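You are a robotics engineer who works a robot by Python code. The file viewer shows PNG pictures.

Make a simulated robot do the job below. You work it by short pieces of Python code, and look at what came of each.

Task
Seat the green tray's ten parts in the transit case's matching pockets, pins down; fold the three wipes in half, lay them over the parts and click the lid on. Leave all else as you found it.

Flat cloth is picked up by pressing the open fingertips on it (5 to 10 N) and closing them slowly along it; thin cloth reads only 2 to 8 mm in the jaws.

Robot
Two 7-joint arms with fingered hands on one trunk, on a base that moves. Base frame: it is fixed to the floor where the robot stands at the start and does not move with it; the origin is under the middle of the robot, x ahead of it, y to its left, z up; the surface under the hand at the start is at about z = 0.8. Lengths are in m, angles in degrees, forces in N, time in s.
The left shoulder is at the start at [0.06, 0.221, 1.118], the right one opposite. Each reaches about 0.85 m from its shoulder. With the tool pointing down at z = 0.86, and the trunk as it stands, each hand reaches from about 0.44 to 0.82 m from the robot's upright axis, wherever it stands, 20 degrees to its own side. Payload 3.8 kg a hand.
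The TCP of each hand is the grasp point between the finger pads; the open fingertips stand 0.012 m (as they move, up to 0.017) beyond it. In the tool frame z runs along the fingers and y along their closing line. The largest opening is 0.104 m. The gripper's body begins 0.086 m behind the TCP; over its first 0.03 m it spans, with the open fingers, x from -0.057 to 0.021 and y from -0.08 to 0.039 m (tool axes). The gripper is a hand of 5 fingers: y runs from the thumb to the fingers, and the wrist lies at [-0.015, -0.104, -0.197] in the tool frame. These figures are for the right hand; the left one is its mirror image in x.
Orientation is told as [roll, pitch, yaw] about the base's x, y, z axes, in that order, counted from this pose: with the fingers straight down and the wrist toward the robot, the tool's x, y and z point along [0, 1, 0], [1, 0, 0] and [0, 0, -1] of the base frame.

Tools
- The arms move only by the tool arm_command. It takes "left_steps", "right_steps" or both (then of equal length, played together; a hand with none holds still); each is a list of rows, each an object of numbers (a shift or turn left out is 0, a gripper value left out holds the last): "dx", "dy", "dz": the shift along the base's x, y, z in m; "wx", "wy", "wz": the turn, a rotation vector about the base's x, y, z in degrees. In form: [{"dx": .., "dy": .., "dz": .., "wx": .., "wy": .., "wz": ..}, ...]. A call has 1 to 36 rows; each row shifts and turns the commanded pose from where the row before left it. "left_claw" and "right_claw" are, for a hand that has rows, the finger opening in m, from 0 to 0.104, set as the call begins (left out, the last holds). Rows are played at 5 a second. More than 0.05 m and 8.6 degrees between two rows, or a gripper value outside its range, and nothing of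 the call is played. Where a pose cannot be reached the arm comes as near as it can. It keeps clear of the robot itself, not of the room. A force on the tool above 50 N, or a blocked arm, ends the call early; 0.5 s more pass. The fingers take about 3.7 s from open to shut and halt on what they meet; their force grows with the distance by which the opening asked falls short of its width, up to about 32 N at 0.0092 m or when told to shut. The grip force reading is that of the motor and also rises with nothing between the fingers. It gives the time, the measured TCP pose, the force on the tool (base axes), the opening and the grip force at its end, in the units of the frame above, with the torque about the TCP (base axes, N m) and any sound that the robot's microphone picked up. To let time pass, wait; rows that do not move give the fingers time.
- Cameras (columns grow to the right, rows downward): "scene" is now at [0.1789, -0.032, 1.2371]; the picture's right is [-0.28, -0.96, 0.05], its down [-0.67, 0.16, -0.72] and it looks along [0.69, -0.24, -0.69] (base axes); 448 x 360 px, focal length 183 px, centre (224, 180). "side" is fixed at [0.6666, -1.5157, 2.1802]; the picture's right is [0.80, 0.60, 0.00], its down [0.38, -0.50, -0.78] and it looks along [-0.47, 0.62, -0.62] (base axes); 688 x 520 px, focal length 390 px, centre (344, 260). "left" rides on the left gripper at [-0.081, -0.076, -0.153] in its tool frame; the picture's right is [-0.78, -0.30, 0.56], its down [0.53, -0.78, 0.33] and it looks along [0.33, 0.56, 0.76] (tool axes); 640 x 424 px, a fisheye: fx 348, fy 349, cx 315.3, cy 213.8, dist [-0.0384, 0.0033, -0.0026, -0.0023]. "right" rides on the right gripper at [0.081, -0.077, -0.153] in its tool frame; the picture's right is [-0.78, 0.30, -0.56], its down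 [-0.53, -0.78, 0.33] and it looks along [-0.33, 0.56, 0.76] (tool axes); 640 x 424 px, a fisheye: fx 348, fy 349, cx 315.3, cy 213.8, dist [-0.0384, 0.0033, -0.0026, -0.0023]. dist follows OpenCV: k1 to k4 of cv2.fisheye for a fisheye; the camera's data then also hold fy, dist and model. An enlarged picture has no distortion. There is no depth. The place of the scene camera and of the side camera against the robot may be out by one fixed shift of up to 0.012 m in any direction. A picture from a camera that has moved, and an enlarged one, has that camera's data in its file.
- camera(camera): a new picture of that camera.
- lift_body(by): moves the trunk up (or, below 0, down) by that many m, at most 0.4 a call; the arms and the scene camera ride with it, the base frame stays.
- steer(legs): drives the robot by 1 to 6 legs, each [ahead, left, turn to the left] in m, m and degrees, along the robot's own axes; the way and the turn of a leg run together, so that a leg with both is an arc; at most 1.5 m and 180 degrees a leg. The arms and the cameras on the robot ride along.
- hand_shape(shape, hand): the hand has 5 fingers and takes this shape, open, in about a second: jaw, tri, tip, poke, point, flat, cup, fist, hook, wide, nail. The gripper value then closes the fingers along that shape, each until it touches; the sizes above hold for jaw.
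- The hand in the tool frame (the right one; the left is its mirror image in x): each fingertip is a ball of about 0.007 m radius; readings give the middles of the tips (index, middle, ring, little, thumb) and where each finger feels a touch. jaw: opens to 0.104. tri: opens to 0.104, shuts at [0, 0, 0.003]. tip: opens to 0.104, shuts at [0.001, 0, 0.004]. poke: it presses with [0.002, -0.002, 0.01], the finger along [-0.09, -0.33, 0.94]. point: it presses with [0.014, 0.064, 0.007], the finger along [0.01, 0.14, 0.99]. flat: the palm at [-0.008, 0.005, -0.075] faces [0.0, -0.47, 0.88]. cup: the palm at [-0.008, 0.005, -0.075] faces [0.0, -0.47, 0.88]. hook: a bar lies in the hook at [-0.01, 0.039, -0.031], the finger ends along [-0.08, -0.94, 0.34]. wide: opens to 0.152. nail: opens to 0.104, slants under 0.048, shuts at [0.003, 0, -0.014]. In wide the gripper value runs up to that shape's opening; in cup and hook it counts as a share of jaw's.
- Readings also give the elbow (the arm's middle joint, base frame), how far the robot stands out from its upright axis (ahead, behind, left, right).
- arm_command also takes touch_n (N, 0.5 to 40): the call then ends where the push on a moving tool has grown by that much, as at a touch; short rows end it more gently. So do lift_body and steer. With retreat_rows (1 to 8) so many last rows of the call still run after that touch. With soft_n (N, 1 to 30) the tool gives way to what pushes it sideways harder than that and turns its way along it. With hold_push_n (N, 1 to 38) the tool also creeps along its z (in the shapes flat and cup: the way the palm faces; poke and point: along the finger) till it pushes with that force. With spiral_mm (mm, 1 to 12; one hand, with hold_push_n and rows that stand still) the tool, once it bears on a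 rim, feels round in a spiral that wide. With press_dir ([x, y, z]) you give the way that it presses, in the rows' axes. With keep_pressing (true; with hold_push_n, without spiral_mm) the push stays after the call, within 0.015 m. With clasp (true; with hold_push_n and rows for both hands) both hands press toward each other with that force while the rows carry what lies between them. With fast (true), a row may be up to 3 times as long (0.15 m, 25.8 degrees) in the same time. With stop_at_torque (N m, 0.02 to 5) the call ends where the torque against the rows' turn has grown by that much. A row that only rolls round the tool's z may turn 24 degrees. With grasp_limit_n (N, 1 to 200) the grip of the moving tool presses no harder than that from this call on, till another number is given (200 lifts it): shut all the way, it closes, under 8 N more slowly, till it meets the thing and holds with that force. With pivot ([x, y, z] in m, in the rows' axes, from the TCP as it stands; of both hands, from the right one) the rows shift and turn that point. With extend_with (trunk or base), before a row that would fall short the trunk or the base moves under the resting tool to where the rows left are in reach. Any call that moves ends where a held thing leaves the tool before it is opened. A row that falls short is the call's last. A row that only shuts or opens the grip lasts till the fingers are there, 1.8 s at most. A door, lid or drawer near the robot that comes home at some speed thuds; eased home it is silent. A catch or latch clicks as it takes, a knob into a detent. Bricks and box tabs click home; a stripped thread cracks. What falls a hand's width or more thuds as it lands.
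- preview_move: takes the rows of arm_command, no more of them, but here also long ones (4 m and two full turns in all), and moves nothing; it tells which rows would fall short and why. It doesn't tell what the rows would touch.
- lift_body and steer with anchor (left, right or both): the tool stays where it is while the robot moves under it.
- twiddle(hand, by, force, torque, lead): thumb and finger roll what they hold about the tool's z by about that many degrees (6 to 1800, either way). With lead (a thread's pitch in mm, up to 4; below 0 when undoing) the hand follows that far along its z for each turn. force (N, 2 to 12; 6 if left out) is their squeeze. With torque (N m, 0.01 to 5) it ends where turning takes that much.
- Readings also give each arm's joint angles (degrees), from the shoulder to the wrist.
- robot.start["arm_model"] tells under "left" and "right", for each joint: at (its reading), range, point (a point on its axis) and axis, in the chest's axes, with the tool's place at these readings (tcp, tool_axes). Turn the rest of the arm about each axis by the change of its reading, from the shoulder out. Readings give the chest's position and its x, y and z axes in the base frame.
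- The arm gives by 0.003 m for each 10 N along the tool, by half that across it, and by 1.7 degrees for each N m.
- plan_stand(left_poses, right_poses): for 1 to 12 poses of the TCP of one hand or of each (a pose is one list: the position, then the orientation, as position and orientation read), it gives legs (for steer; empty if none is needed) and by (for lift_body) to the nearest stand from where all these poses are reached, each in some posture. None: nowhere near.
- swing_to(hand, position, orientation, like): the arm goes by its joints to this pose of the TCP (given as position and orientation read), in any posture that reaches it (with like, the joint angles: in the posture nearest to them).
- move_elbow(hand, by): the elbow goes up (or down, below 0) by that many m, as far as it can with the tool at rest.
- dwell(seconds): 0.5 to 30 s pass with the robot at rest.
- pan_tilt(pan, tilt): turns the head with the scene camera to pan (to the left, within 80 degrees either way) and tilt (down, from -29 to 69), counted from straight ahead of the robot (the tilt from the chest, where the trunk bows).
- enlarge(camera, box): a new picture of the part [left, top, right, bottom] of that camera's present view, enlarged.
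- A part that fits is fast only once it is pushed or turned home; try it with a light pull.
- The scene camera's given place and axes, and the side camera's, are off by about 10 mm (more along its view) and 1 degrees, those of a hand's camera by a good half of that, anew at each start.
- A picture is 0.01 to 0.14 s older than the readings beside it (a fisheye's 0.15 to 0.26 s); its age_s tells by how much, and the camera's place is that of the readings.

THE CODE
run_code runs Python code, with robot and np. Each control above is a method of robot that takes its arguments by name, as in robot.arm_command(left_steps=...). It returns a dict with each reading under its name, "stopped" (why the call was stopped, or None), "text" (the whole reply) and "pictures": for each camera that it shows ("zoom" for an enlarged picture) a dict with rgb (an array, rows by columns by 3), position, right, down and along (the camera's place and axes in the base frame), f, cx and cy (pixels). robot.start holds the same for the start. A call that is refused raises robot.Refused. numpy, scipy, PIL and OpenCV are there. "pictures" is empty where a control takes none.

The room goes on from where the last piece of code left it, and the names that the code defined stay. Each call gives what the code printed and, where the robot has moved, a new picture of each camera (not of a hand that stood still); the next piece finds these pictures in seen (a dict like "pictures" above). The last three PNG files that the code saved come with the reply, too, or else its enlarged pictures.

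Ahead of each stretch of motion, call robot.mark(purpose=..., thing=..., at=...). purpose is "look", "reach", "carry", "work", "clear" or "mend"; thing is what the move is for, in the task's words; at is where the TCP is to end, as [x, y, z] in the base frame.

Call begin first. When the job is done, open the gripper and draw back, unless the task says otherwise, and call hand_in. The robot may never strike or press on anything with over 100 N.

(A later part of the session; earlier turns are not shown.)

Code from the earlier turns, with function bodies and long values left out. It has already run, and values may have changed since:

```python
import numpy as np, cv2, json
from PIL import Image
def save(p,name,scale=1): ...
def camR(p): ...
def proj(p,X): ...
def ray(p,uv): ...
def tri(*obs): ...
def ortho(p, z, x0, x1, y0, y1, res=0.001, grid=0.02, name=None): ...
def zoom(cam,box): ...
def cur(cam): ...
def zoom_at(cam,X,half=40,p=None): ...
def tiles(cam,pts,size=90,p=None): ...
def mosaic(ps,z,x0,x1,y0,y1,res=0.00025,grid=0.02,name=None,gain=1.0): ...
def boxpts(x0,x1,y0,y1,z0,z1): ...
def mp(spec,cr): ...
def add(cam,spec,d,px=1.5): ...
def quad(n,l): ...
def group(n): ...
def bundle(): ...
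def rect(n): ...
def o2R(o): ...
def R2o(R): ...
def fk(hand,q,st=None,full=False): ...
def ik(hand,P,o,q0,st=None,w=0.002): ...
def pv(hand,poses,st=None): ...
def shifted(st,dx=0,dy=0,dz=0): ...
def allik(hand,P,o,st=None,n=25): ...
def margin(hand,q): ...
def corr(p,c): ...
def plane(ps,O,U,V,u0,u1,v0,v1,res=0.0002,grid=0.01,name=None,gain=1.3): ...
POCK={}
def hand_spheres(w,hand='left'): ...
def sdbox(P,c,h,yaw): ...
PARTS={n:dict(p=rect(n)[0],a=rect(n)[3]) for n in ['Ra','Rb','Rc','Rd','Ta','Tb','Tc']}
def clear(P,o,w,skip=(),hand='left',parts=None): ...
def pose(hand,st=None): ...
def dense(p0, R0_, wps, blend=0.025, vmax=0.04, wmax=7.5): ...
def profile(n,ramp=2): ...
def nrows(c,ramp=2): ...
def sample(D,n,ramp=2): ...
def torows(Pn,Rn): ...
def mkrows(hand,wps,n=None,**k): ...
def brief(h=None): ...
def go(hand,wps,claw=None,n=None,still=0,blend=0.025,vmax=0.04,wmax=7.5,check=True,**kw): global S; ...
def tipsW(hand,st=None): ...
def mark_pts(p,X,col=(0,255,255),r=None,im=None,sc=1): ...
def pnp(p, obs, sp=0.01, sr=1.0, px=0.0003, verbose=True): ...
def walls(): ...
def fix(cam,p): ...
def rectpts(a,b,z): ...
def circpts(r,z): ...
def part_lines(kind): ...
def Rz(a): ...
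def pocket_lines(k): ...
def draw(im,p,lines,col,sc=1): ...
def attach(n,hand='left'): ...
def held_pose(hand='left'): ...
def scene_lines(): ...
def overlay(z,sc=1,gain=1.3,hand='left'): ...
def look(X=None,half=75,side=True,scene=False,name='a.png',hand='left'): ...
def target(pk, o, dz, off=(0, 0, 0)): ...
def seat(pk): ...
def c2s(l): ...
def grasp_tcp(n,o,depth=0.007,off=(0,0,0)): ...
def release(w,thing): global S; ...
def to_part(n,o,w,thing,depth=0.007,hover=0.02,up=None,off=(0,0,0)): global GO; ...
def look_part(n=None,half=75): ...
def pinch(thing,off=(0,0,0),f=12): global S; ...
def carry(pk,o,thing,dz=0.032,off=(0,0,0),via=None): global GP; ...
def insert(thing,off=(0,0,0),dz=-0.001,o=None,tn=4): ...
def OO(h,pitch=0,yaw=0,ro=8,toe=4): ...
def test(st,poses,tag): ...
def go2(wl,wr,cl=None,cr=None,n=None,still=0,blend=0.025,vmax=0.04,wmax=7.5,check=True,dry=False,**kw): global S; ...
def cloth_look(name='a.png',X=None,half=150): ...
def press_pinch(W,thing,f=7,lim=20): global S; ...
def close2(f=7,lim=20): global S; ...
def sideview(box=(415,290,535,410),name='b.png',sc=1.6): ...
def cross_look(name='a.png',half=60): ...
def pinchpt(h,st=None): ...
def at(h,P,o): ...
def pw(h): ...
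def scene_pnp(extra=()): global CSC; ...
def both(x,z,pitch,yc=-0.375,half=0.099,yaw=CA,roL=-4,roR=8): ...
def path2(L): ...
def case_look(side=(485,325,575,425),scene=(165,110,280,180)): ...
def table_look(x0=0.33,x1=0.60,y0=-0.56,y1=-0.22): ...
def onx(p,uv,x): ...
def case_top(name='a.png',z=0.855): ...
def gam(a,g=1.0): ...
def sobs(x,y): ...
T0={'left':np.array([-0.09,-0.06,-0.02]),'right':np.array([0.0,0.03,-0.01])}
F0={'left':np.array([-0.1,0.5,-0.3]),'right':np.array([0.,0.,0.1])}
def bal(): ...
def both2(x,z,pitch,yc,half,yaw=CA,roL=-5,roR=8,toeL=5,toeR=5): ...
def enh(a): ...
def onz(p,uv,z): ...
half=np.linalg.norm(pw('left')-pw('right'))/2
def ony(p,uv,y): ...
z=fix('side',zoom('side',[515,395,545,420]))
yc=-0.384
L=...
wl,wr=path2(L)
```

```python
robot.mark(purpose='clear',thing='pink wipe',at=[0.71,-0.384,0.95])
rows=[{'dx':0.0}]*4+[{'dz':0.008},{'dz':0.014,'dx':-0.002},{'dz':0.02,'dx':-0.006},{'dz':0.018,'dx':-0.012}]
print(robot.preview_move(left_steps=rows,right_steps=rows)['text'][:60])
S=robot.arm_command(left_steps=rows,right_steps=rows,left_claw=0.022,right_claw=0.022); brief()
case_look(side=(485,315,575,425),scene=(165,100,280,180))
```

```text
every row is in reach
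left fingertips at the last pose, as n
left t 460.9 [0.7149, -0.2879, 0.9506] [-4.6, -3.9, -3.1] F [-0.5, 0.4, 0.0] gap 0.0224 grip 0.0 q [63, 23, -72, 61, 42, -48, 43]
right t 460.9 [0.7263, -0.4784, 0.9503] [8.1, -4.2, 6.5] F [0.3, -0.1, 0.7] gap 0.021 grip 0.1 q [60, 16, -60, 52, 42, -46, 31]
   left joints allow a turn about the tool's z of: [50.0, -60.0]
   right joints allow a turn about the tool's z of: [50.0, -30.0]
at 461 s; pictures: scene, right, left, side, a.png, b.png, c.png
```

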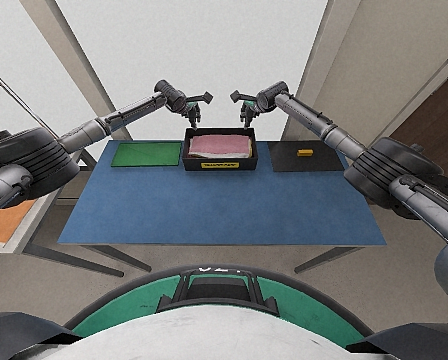

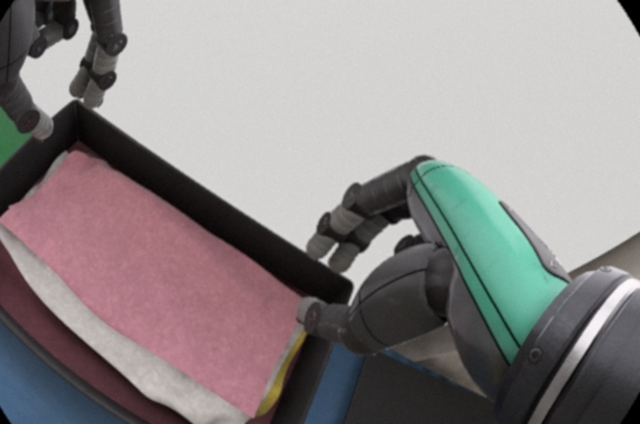

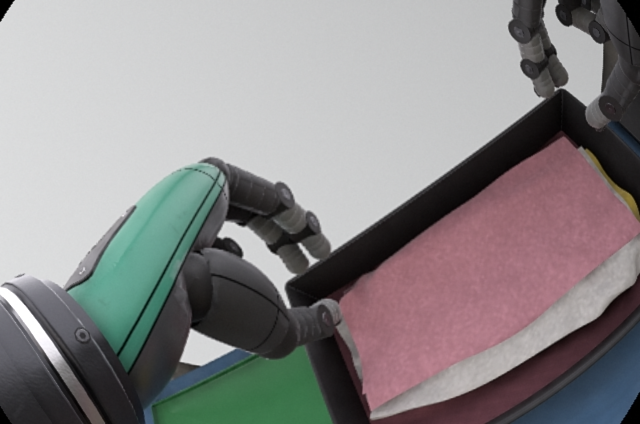

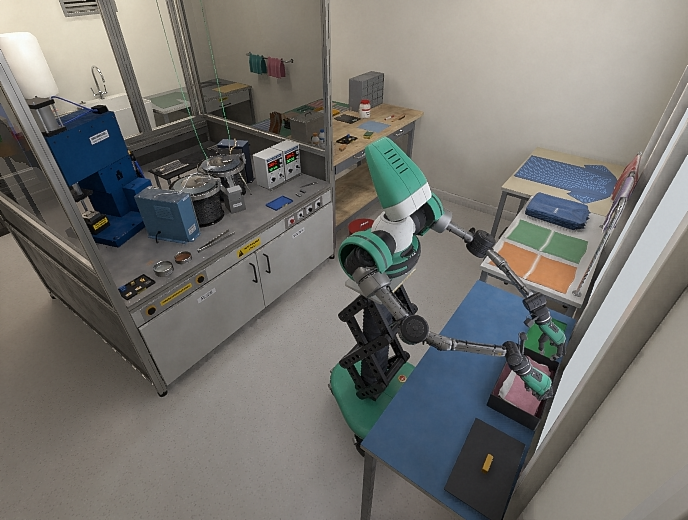

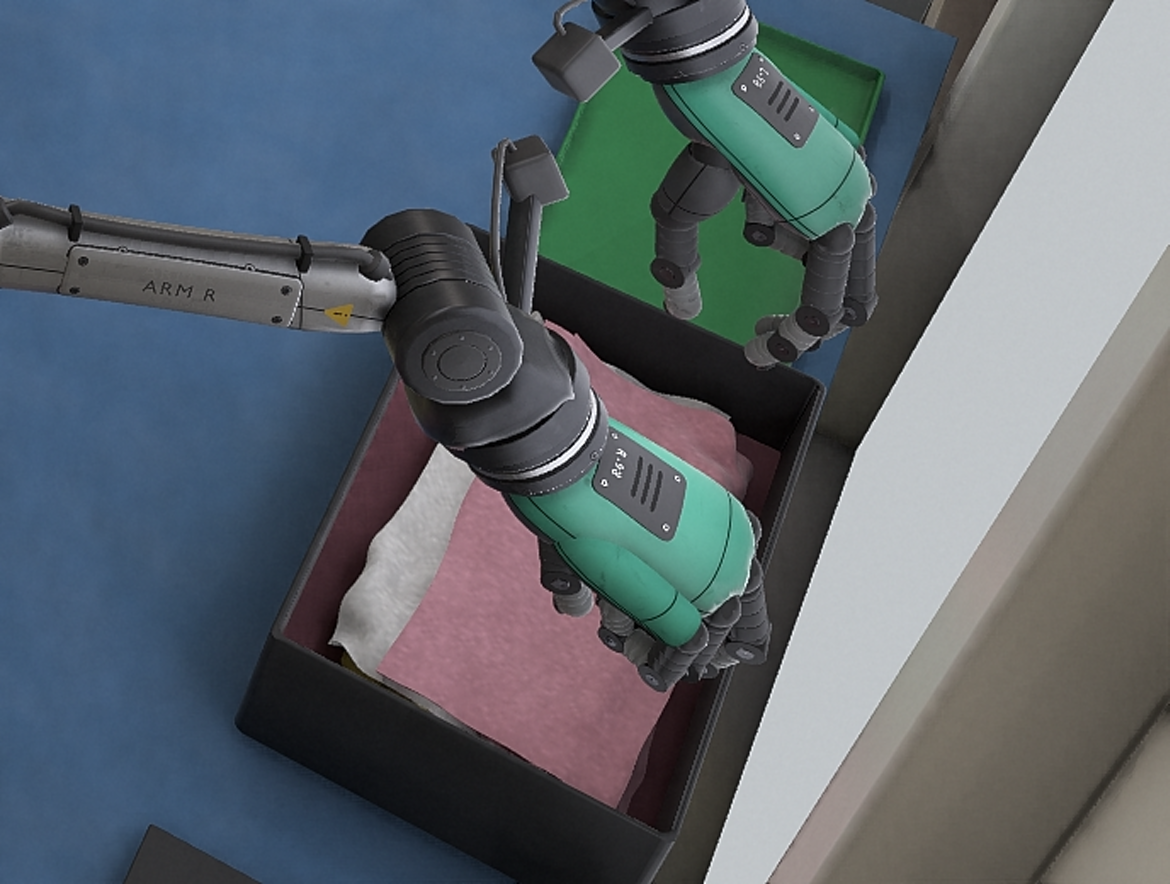

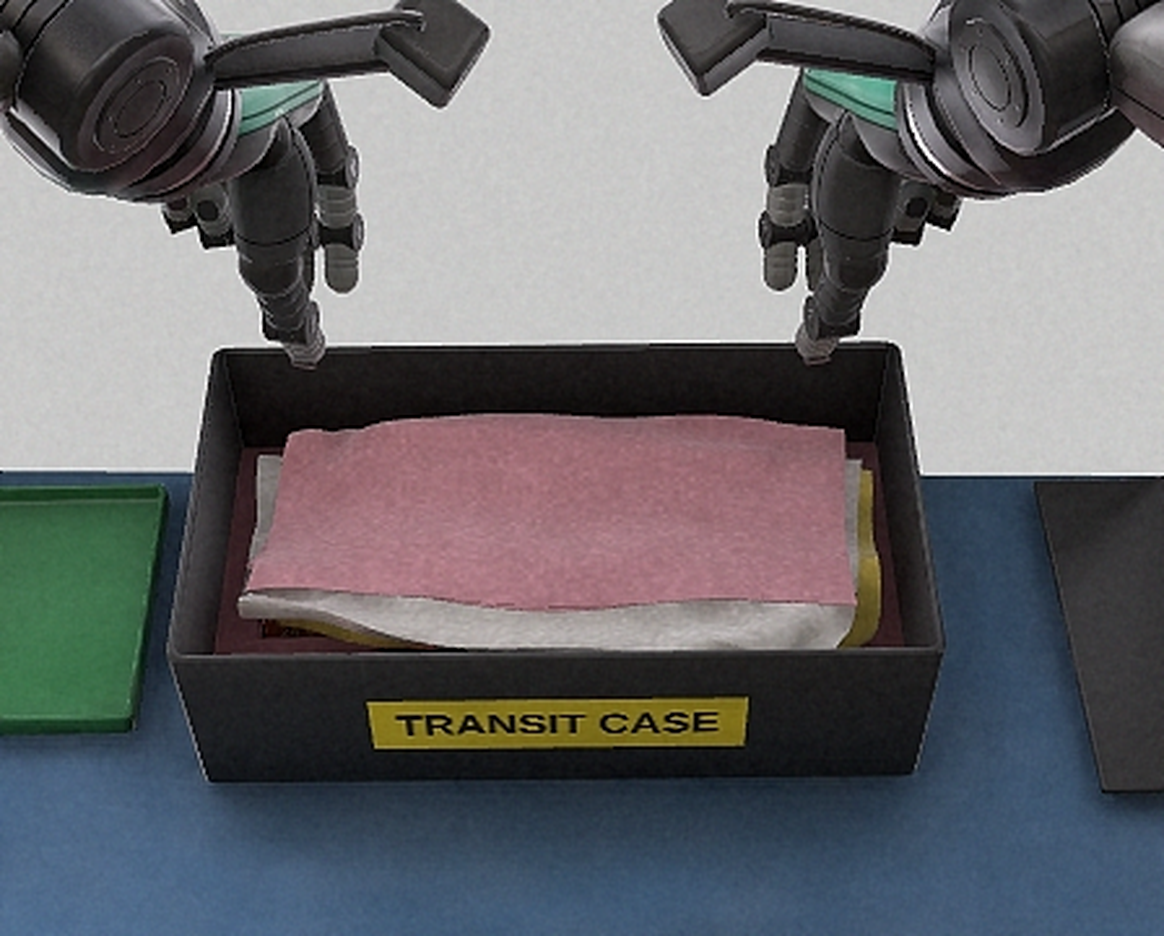

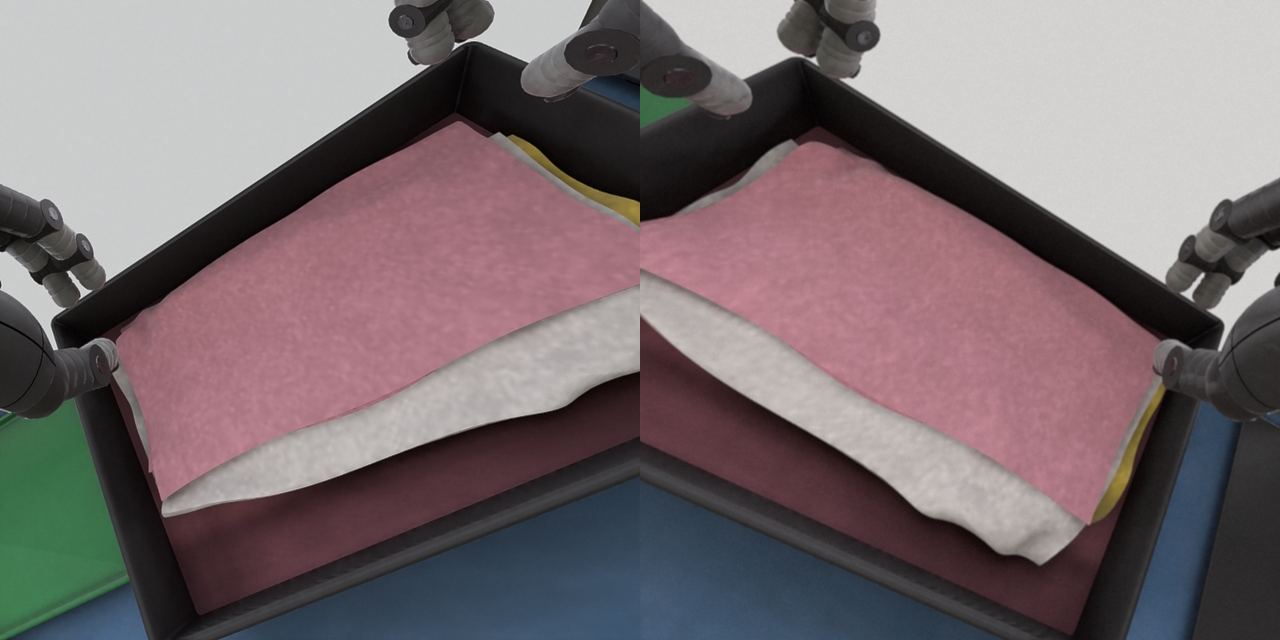

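```python
T=[fix('side',p) for p in tiles('side',boxpts(0.58,0.79,-0.92,-0.59,0.80,0.835),100)]
mosaic(T,0.810,0.57,0.79,-0.93,-0.58,0.00025,0.02,'a.png',gain=1.8)
z=zoom_at('side',[0.683,-0.754,0.822],18); save(z,'b.png',1.3)
z=zoom_at('scene',[0.683,-0.754,0.822],45); save(z,'c.png',2.5)
```

```text
at 461 s; pictures: a.png, b.png, c.png
```

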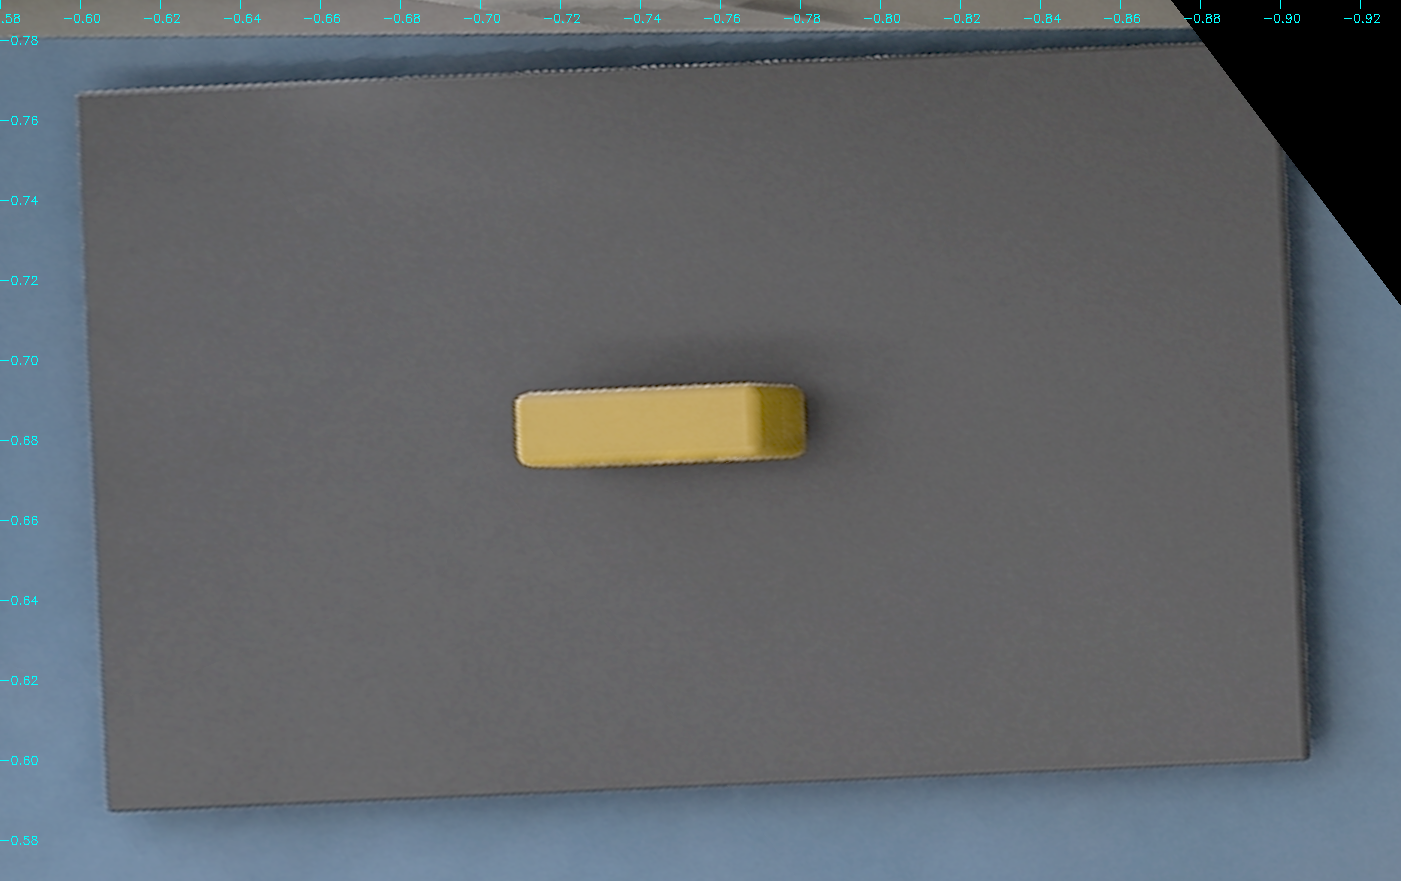

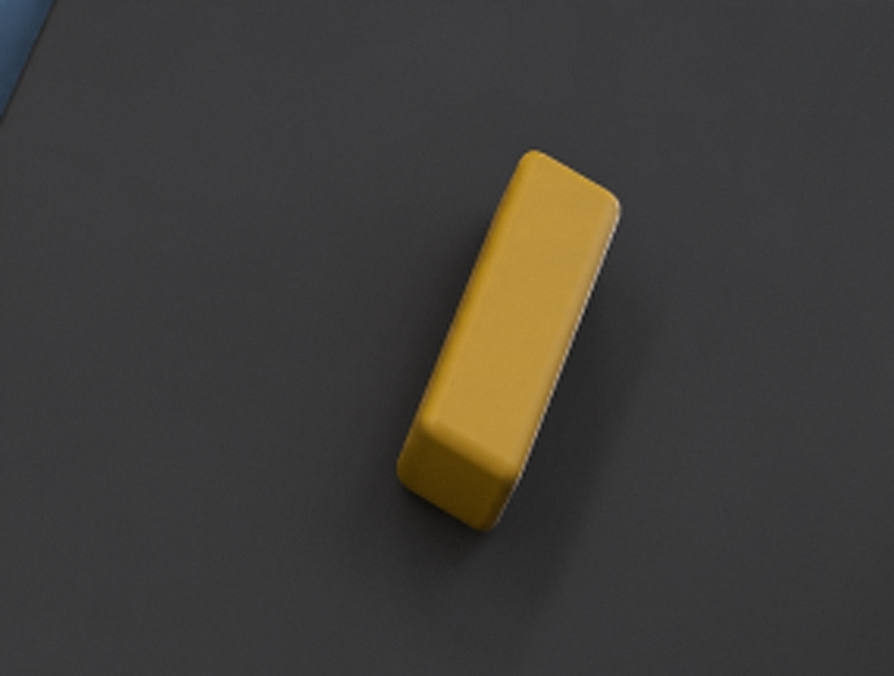

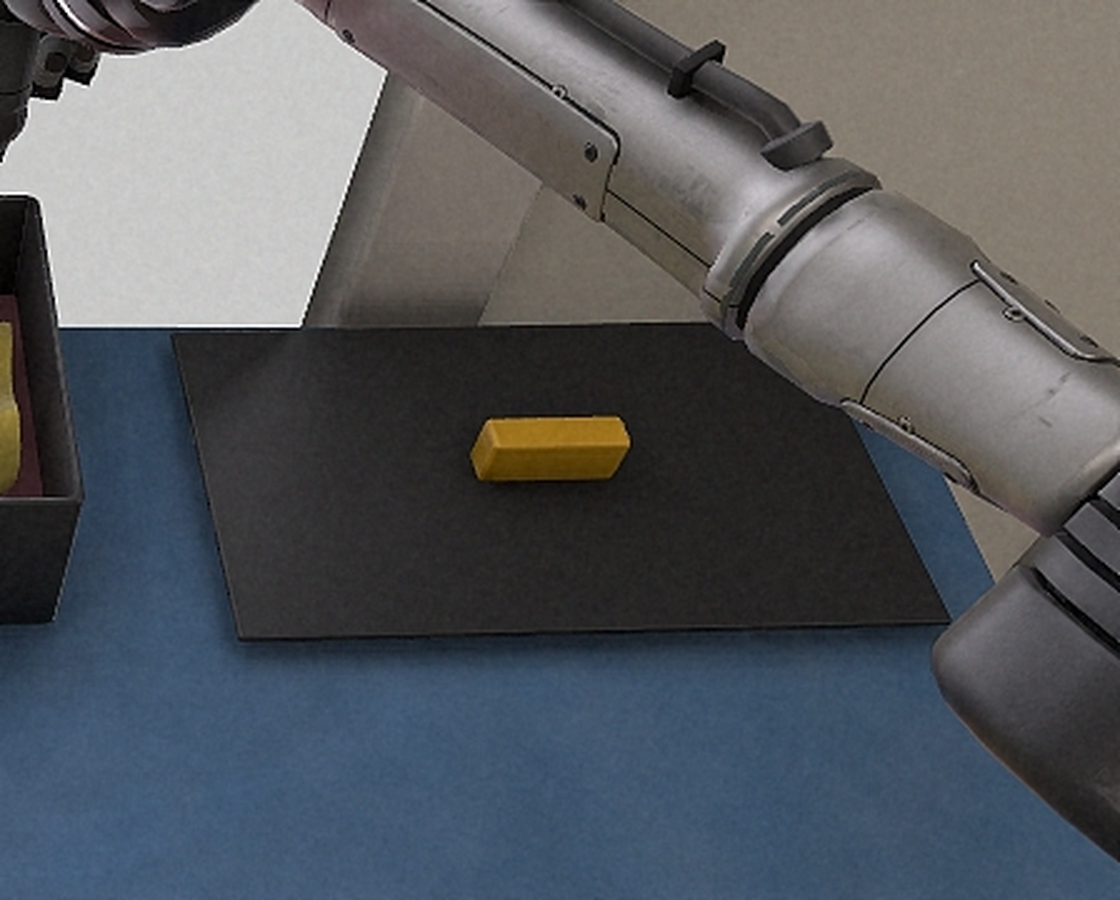

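```python
oK=[0,-0.7,2.5]
def pv(h,wps,**k):
    rows=mkrows(h,wps,**k)[0]; print(len(rows),robot.preview_move(**{h+'_steps':rows})['text'][:600]); print('--')
pv('right',[([0.70,-0.60,0.95],[4,-3,4]),([0.684,-0.74,0.90],oK),([0.684,-0.753,0.824],oK)])
print(robot.plan_stand(right_poses=[[0.684,-0.753,0.822]+oK,[0.684,-0.753,0.92]+oK,[0.686,-0.381,0.92]+[0,-0.7,1.4],[0.686,-0.381,0.89]+[0,-0.7,1.4]]))
print({k:v for k,v in S.items() if k.startswith(('chest','trunk','robot'))})
```

```text
11 every row is in reach
right fingertips at the last pose, as now bent (base frame): [[0.702, -0.744, 0.82], [0.703, -0.761, 0.821], [0.679, -0.778, 0.879], [0.678, -0.789, 0.886], [0.665, -0.754, 0.821]]
--
{'stopped': None, 'text': 'legs: [[0.075, 0.0, 0.0]]\nby: -0.1', 'legs': [[0.075, 0.0, 0.0]], 'by': -0.1, 'pictures': {}}
{'trunk travel left (down, up)': [-0.381, 0.076], 'robot x, y, heading': [0.0505, -0.3979, -0.3], 'chest position': [0.025, -0.3977, 1.3102], 'chest axes': [[0.9999, -0.0035, -0.0162], [0.0035, 1.0, 0.0001], [0.0162, -0.0001, 0.9999]]}
at 461 s; pictures: scene, side
```

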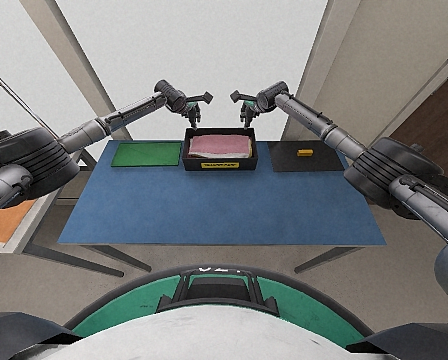

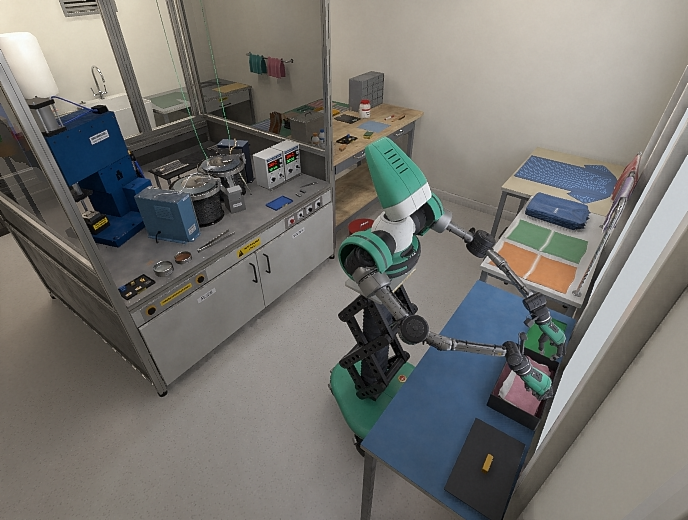

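```python
parkL=([0.52,-0.17,0.98],[0,-5,-25])
for P in ([0.686,-0.381,0.893],[0.695,-0.381,0.88],[0.71,-0.381,0.88]):
    go2([parkL],[([0.70,-0.42,0.95],[0,-0.7,1.4]),(P,[0,-0.7,1.4])],dry=True)
for P in ([0.69,-0.753,0.815],[0.70,-0.753,0.815]):
    pv('right',[([0.70,-0.60,0.95],[4,-3,4]),([0.684,-0.74,0.90],oK),(P,oK)])
```

```text
8 every row is in reach
left fingertips at the last pose, as now bent (base frame): [[0.533, -0.186, 0.977], [0.541, -0.17, 0.977], [0.521, -0.142, 1.034], [0.524, -0.132, 1.041], [0.502, -0.162, 0.975]]
right fingertips at the last pose, as now bent (base frame): [[0.705, -0.372, 0.889], [0.705, -0.389, 0.889], [0.68, -0.406, 0.948], [0.679, -0.417, 0.955], [0.667, -0.381, 0.89]]
8 every row is in reach
left fingertips at the last pose, as now bent (base frame): [[0.533, -0.186, 0.977], [0.541, -0.17, 0.977], [0.521, -0.142, 1.034], [0.524, -0.132, 1.041], [0.502, -0.162, 0.975]]
right fingertips at the last pose, as now bent (base frame): [[0.713, -0.372, 0.876], [0.714, -0.389, 0.876], [0.689, -0.406, 0.935], [0.688, -0.417, 0.942], [0.676, -0.381, 0.877]]
8 right hand would fall short: row 8 (row 8: the arm is stretched; short by 0.005 m and 0.0 degrees; the last pose is in reach with the trunk moved by -0.15 m; with extend_with the robot looks for a place from which the rows are in reach)
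left fingertips at the last pose, as now bent (base frame): [[0.533, -0.186, 0.977], [0.541, -0.17, 0.977], [0.521, -0.142, 1.034], [0.524, -0.132, 1.041], [0.502, -0.162, 0.975]]
right fingertips at the last pose, as now bent (base frame): [[0.729, -0.372, 0.876], [0.729, -0.389, 0.876], [0.704, -0.406, 0.935], [0.703, -0.417, 0.942], [0.691, -0.381, 0.877]]
11 every row is in reach
right fingertips at the last pose, as now bent (base frame): [[0.708, -0.744, 0.811], [0.709, -0.761, 0.811], [0.684, -0.778, 0.87], [0.684, -0.789, 0.877], [0.671, -0.754, 0.812]]
--
12 right hand would fall short: row 12 (row 12: the arm is stretched; short by 0.008 m and 0.0 degrees; the last pose is in reach with the trunk moved by -0.1 m; with extend_with the robot looks for a place from which the rows are in reach)
right fingertips at the last pose, as now bent (base frame): [[0.718, -0.744, 0.811], [0.719, -0.761, 0.811], [0.695, -0.778, 0.87], [0.694, -0.789, 0.877], [0.681, -0.754, 0.812]]
--
at 461 s; pictures: scene, side
```

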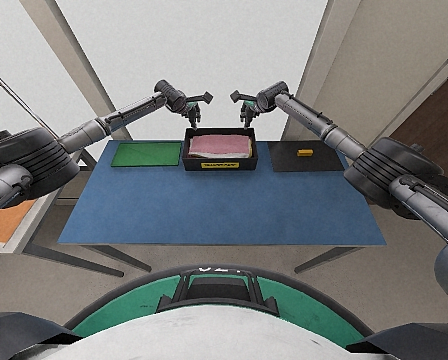

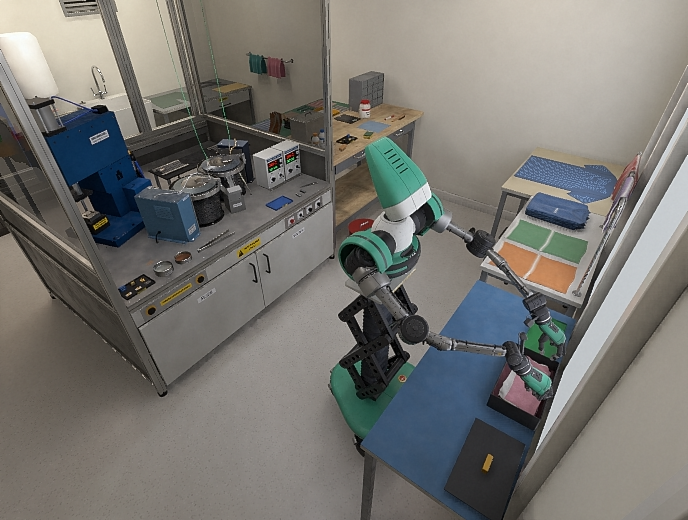

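```python
robot.mark(purpose='reach',thing='lid',at=[0.684,-0.753,0.865])
parkL=([0.52,-0.12,1.035],[0,-5,-32])
go2([([0.66,-0.24,0.99],[-3,-4,-10]),parkL],[([0.705,-0.60,0.955],[4,-3,4]),([0.685,-0.753,0.95],oK)],cr=0.04,vmax=0.03)
S=robot.lift_body(by=-0.09); brief()
print({k:v for k,v in S.items() if k.startswith(('chest','trunk','robot'))})
z=fix('side',zoom_at('side',[0.683,-0.754,0.84],25)); im=z['rgb'].copy(); mark_pts(z,tipsW('right')[[0,1,4]],(255,0,0),0.007,im); Image.fromarray(im).resize((1032,780)).save('a.png')
z=fix('right',zoom_at('right',[0.683,-0.754,0.835],90)); im=z['rgb'].copy(); mark_pts(z,tipsW('right')[[0,1,4]],(255,0,0),0.007,im)
def rectpts(c,a,hx,hy,zz):
    u=np.array([np.cos(np.radians(a)),np.sin(np.radians(a)),0]); v=np.array([-u[1],u[0],0]); c=np.array([c[0],c[1],zz])
    return np.array([c+sx*hx*u+sy*hy*v for sx,sy in ((1,1),(1,-1),(-1,-1),(-1,1),(1,1))])
LIDC=np.array([0.6835,-0.7535]); LA=2.48
draw(im,z,[rectpts(LIDC,LA,0.009,0.03,0.833),rectpts(LIDC,LA,0.009,0.03,0.811)],(0,255,255)); Image.fromarray(im).save('b.png')
```

```text
left t 463.8 [0.5204, -0.1199, 1.0343] [-0.3, -4.9, -32.0] F [-0.2, 0.4, 0.0] gap 0.0224 grip 0.0 q [56, 80, -67, 113, 80, -40, 0]
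right t 463.8 [0.6855, -0.7534, 0.9498] [0.2, -0.6, 2.5] F [0.3, -0.1, 0.7] gap 0.0381 grip 0.0 q [54, 44, -54, 62, 57, -48, 11]
   left joints allow a turn about the tool's z of: [170.0, -160.0]
   right joints allow a turn about the tool's z of: [80.0, -40.0]
left t 465.4 [0.5201, -0.1199, 0.9451] [-0.3, -4.9, -32.4] F [-0.2, 0.3, 0.0] gap 0.0224 grip 0.0 q [36, 81, -42, 116, 79, -42, 0]
right t 465.4 [0.6855, -0.7532, 0.8616] [-0.4, -0.2, 2.4] F [0.2, -0.1, 0.6] gap 0.0381 grip 0.0 q [45, 40, -31, 69, 45, -57, 6]
{'trunk travel left (down, up)': [-0.291, 0.166], 'robot x, y, heading': [0.0506, -0.3979, -0.3], 'chest position': [0.042, -0.3975, 1.2191], 'chest axes': [[0.9973, -0.0035, -0.0737], [0.0036, 1.0, 0.0], [0.0737, -0.0003, 0.9973]]}
at 465 s; pictures: scene, right, left, side, a.png, b.png
```

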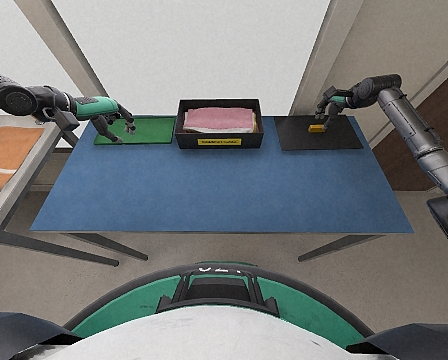

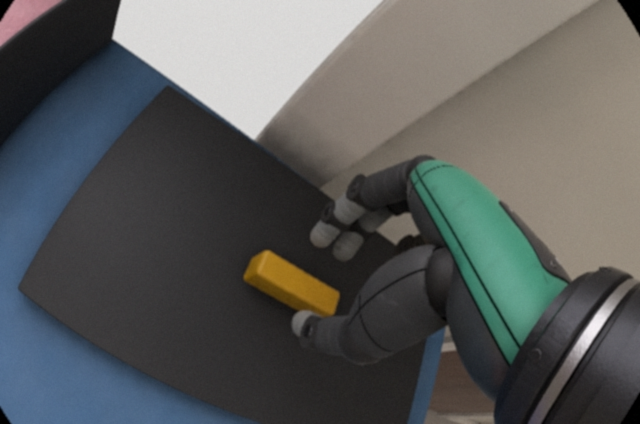

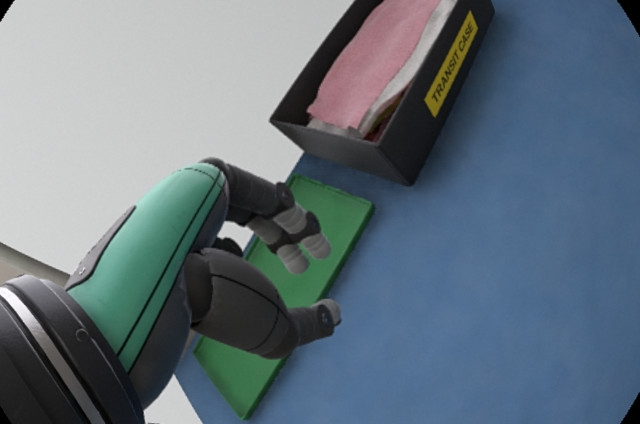

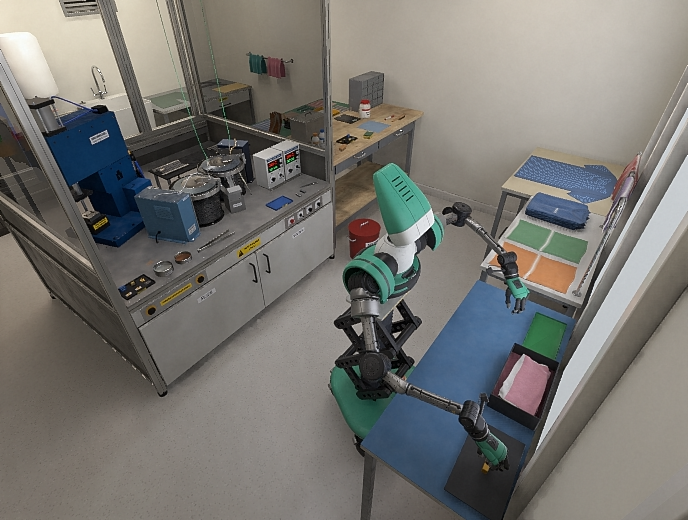

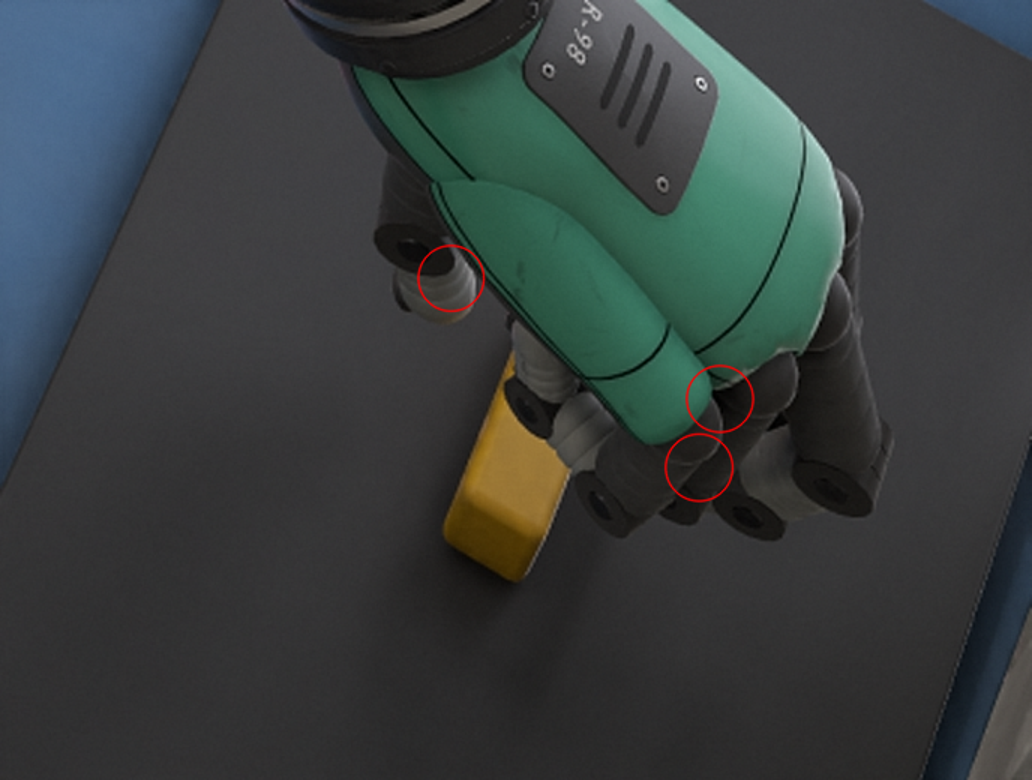

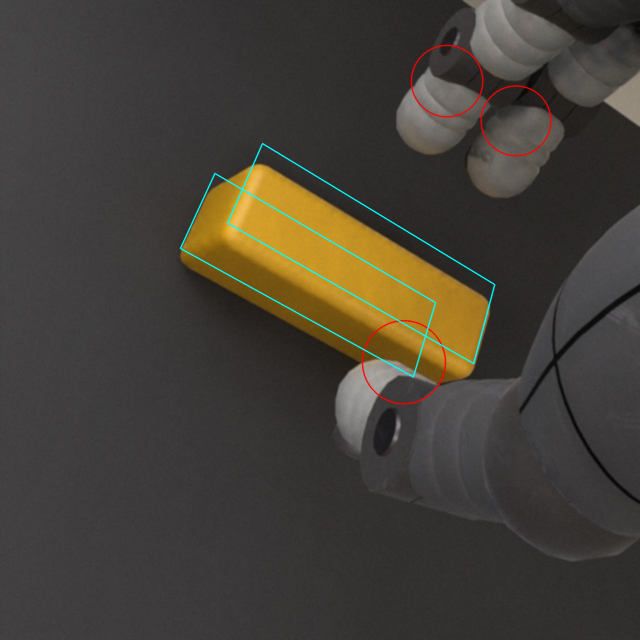

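```python
T=[fix('side',p) for p in tiles('side',boxpts(0.58,0.79,-0.55,-0.21,0.86,0.885),100)]
CASE_T=T
mosaic(T,0.882,0.575,0.795,-0.555,-0.205,0.00025,0.02,'a.png',gain=1.8)
z=zoom('left',[260,0,500,200]); save(z,'b.png',1.7)
z=zoom('scene',[165,85,275,165]); save(z,'c.png',2.8)
```

```text
at 465 s; pictures: a.png, b.png, c.png
```

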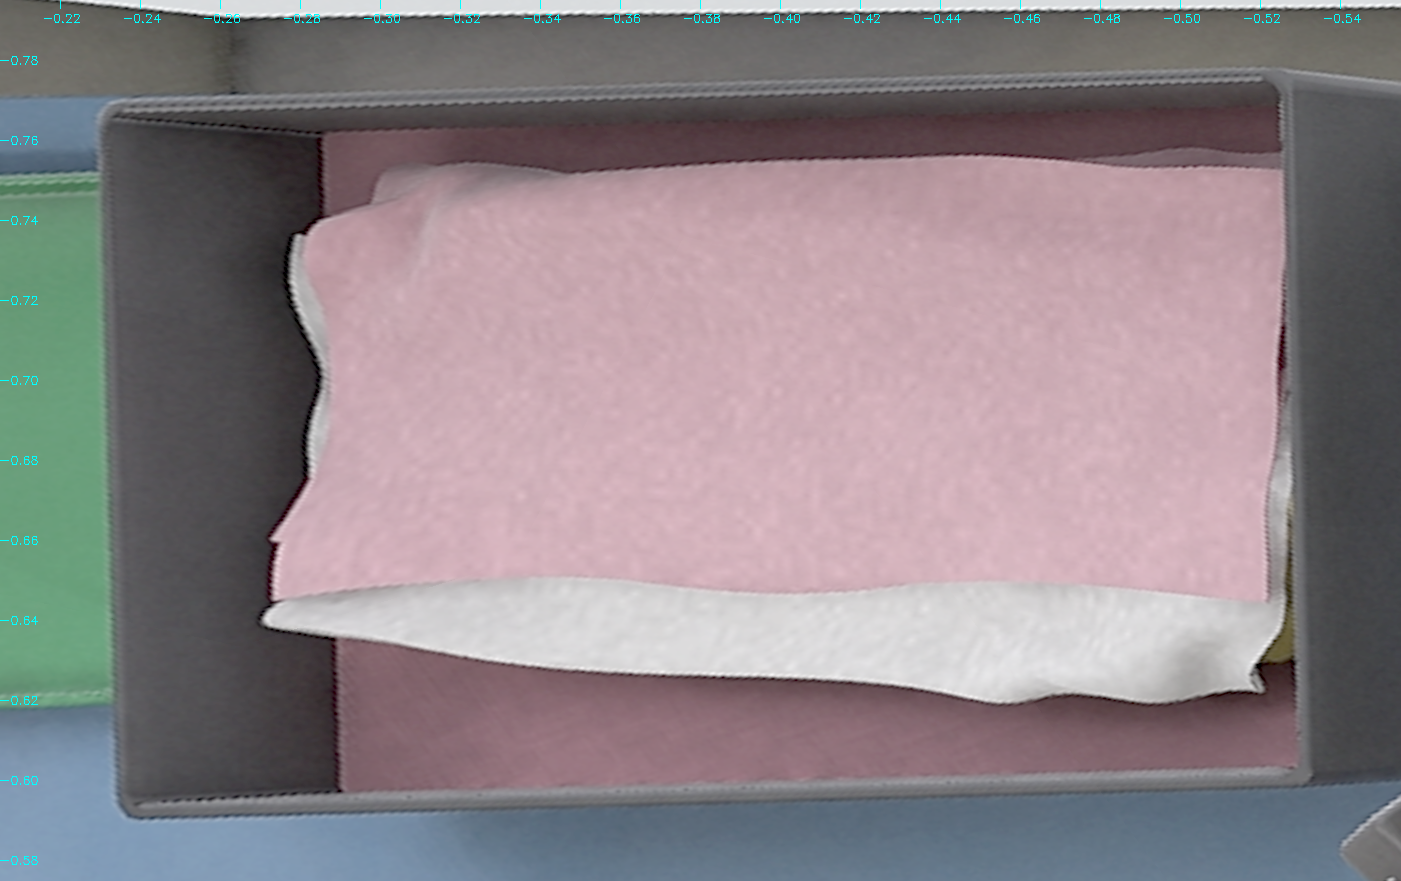

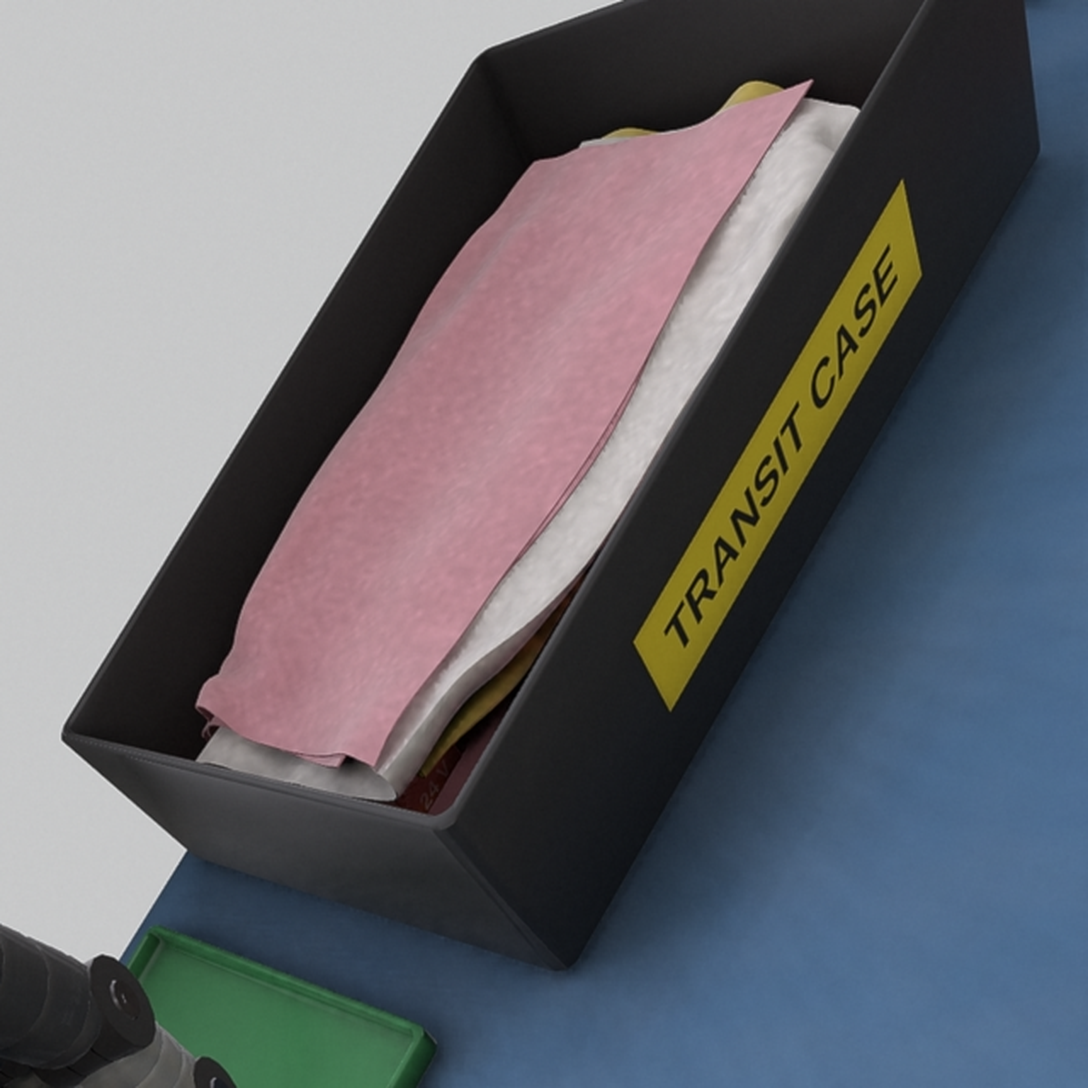

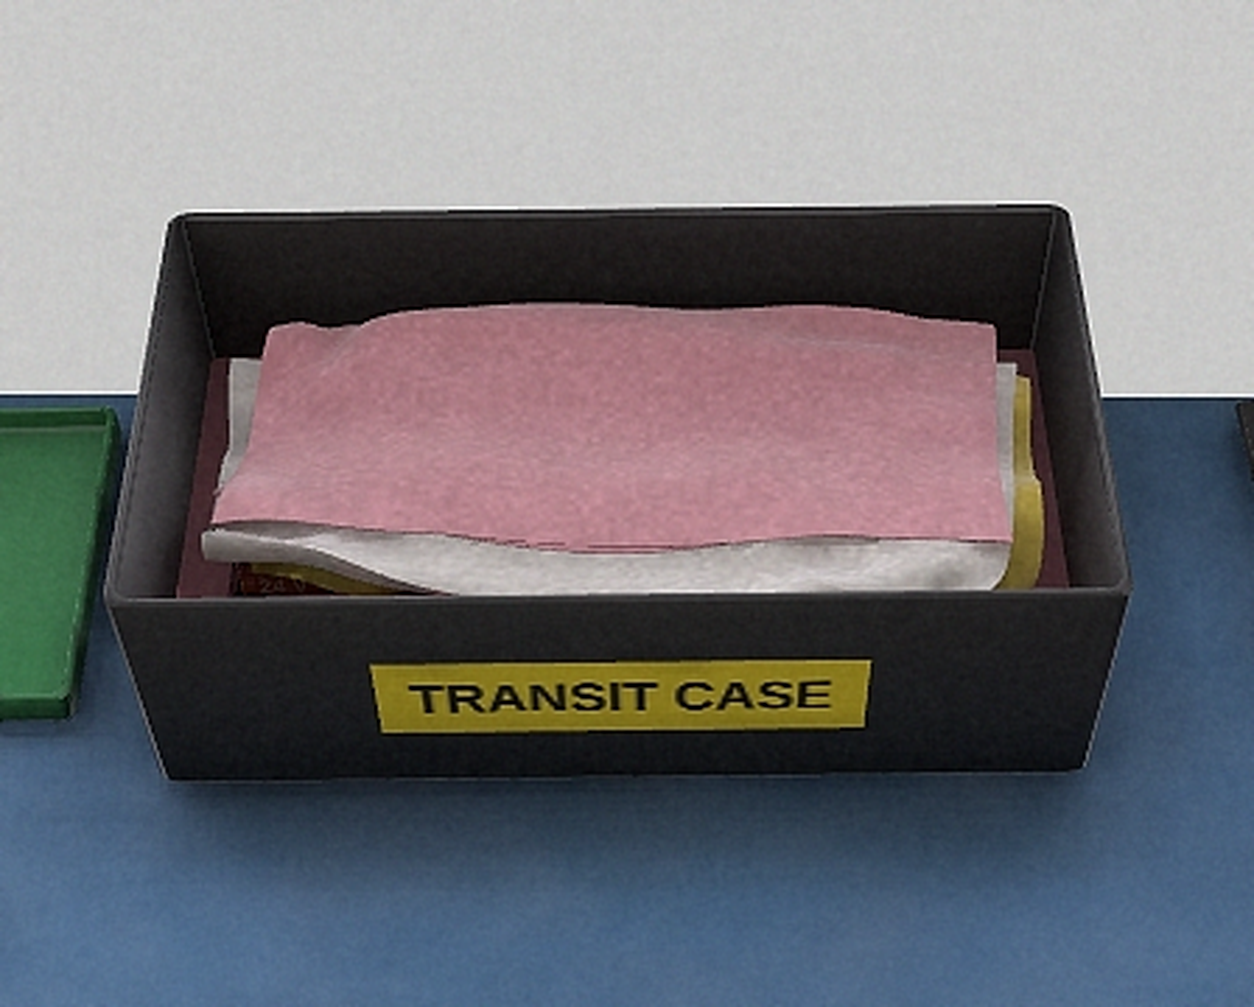

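```python
REF={'scene':zoom('scene',[165,85,275,165]),'left':zoom('left',[260,0,500,200])}
robot.mark(purpose='reach',thing='lid',at=[0.6855,-0.753,0.8255])
T0['right']=np.array(S['right_ft_torque']); F0['right']=np.array(S['right_wrist_force'])
go('right',[([0.6855,-0.7530,0.8255],oK)],claw=0.032,vmax=0.012,still=1)
S=robot.arm_command(right_steps=[{'dx':0.}]*6,right_claw=0.0,grasp_limit_n=30); brief('right')
print(S['right_fingertips'],S['right_ft_torque'],T0['right'],F0['right'])
z=zoom_at('right',[0.683,-0.754,0.825],70); save(z,'a.png',1.5)
z=zoom_at('scene',[0.683,-0.754,0.825],30); save(z,'b.png',2.5)
```

```text
right t 466.9 [0.6863, -0.7527, 0.8257] [0.1, -0.6, 2.5] F [-0.2, -0.5, 3.0] gap 0.0322 grip 0.0 q [43, 37, -32, 64, 44, -52, 4]
   right_touch: [-, -, -, -, [0.0033, -0.027, 0.012]]
   right joints allow a turn about the tool's z of: [90.0, -40.0]
right t 469.8 [0.6854, -0.7535, 0.8257] [0.1, -1.0, 2.4] F [-3.0, -1.3, 5.1] gap 0.0118 grip 30.4 q [43, 38, -31, 64, 44, -52, 4]
   right_touch: [[0.008, 0.0125, 0.0026], [-0.0069, 0.0098, 0.0028], -, -, [0.001, -0.0086, 0.0031]]
   right joints allow a turn about the tool's z of: [90.0, -40.0]
[[0.0081, 0.0155, 0.0033], [-0.0069, 0.0153, 0.0033], [-0.0254, -0.0051, -0.0651], [-0.0367, -0.0063, -0.0701], [0.0019, -0.0122, 0.0034]] [0.02, 0.14, -0.03] [-0.01  0.09  0.  ] [ 0.2 -0.1  0.6]
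at 470 s; pictures: scene, right, side, a.png, b.png
```

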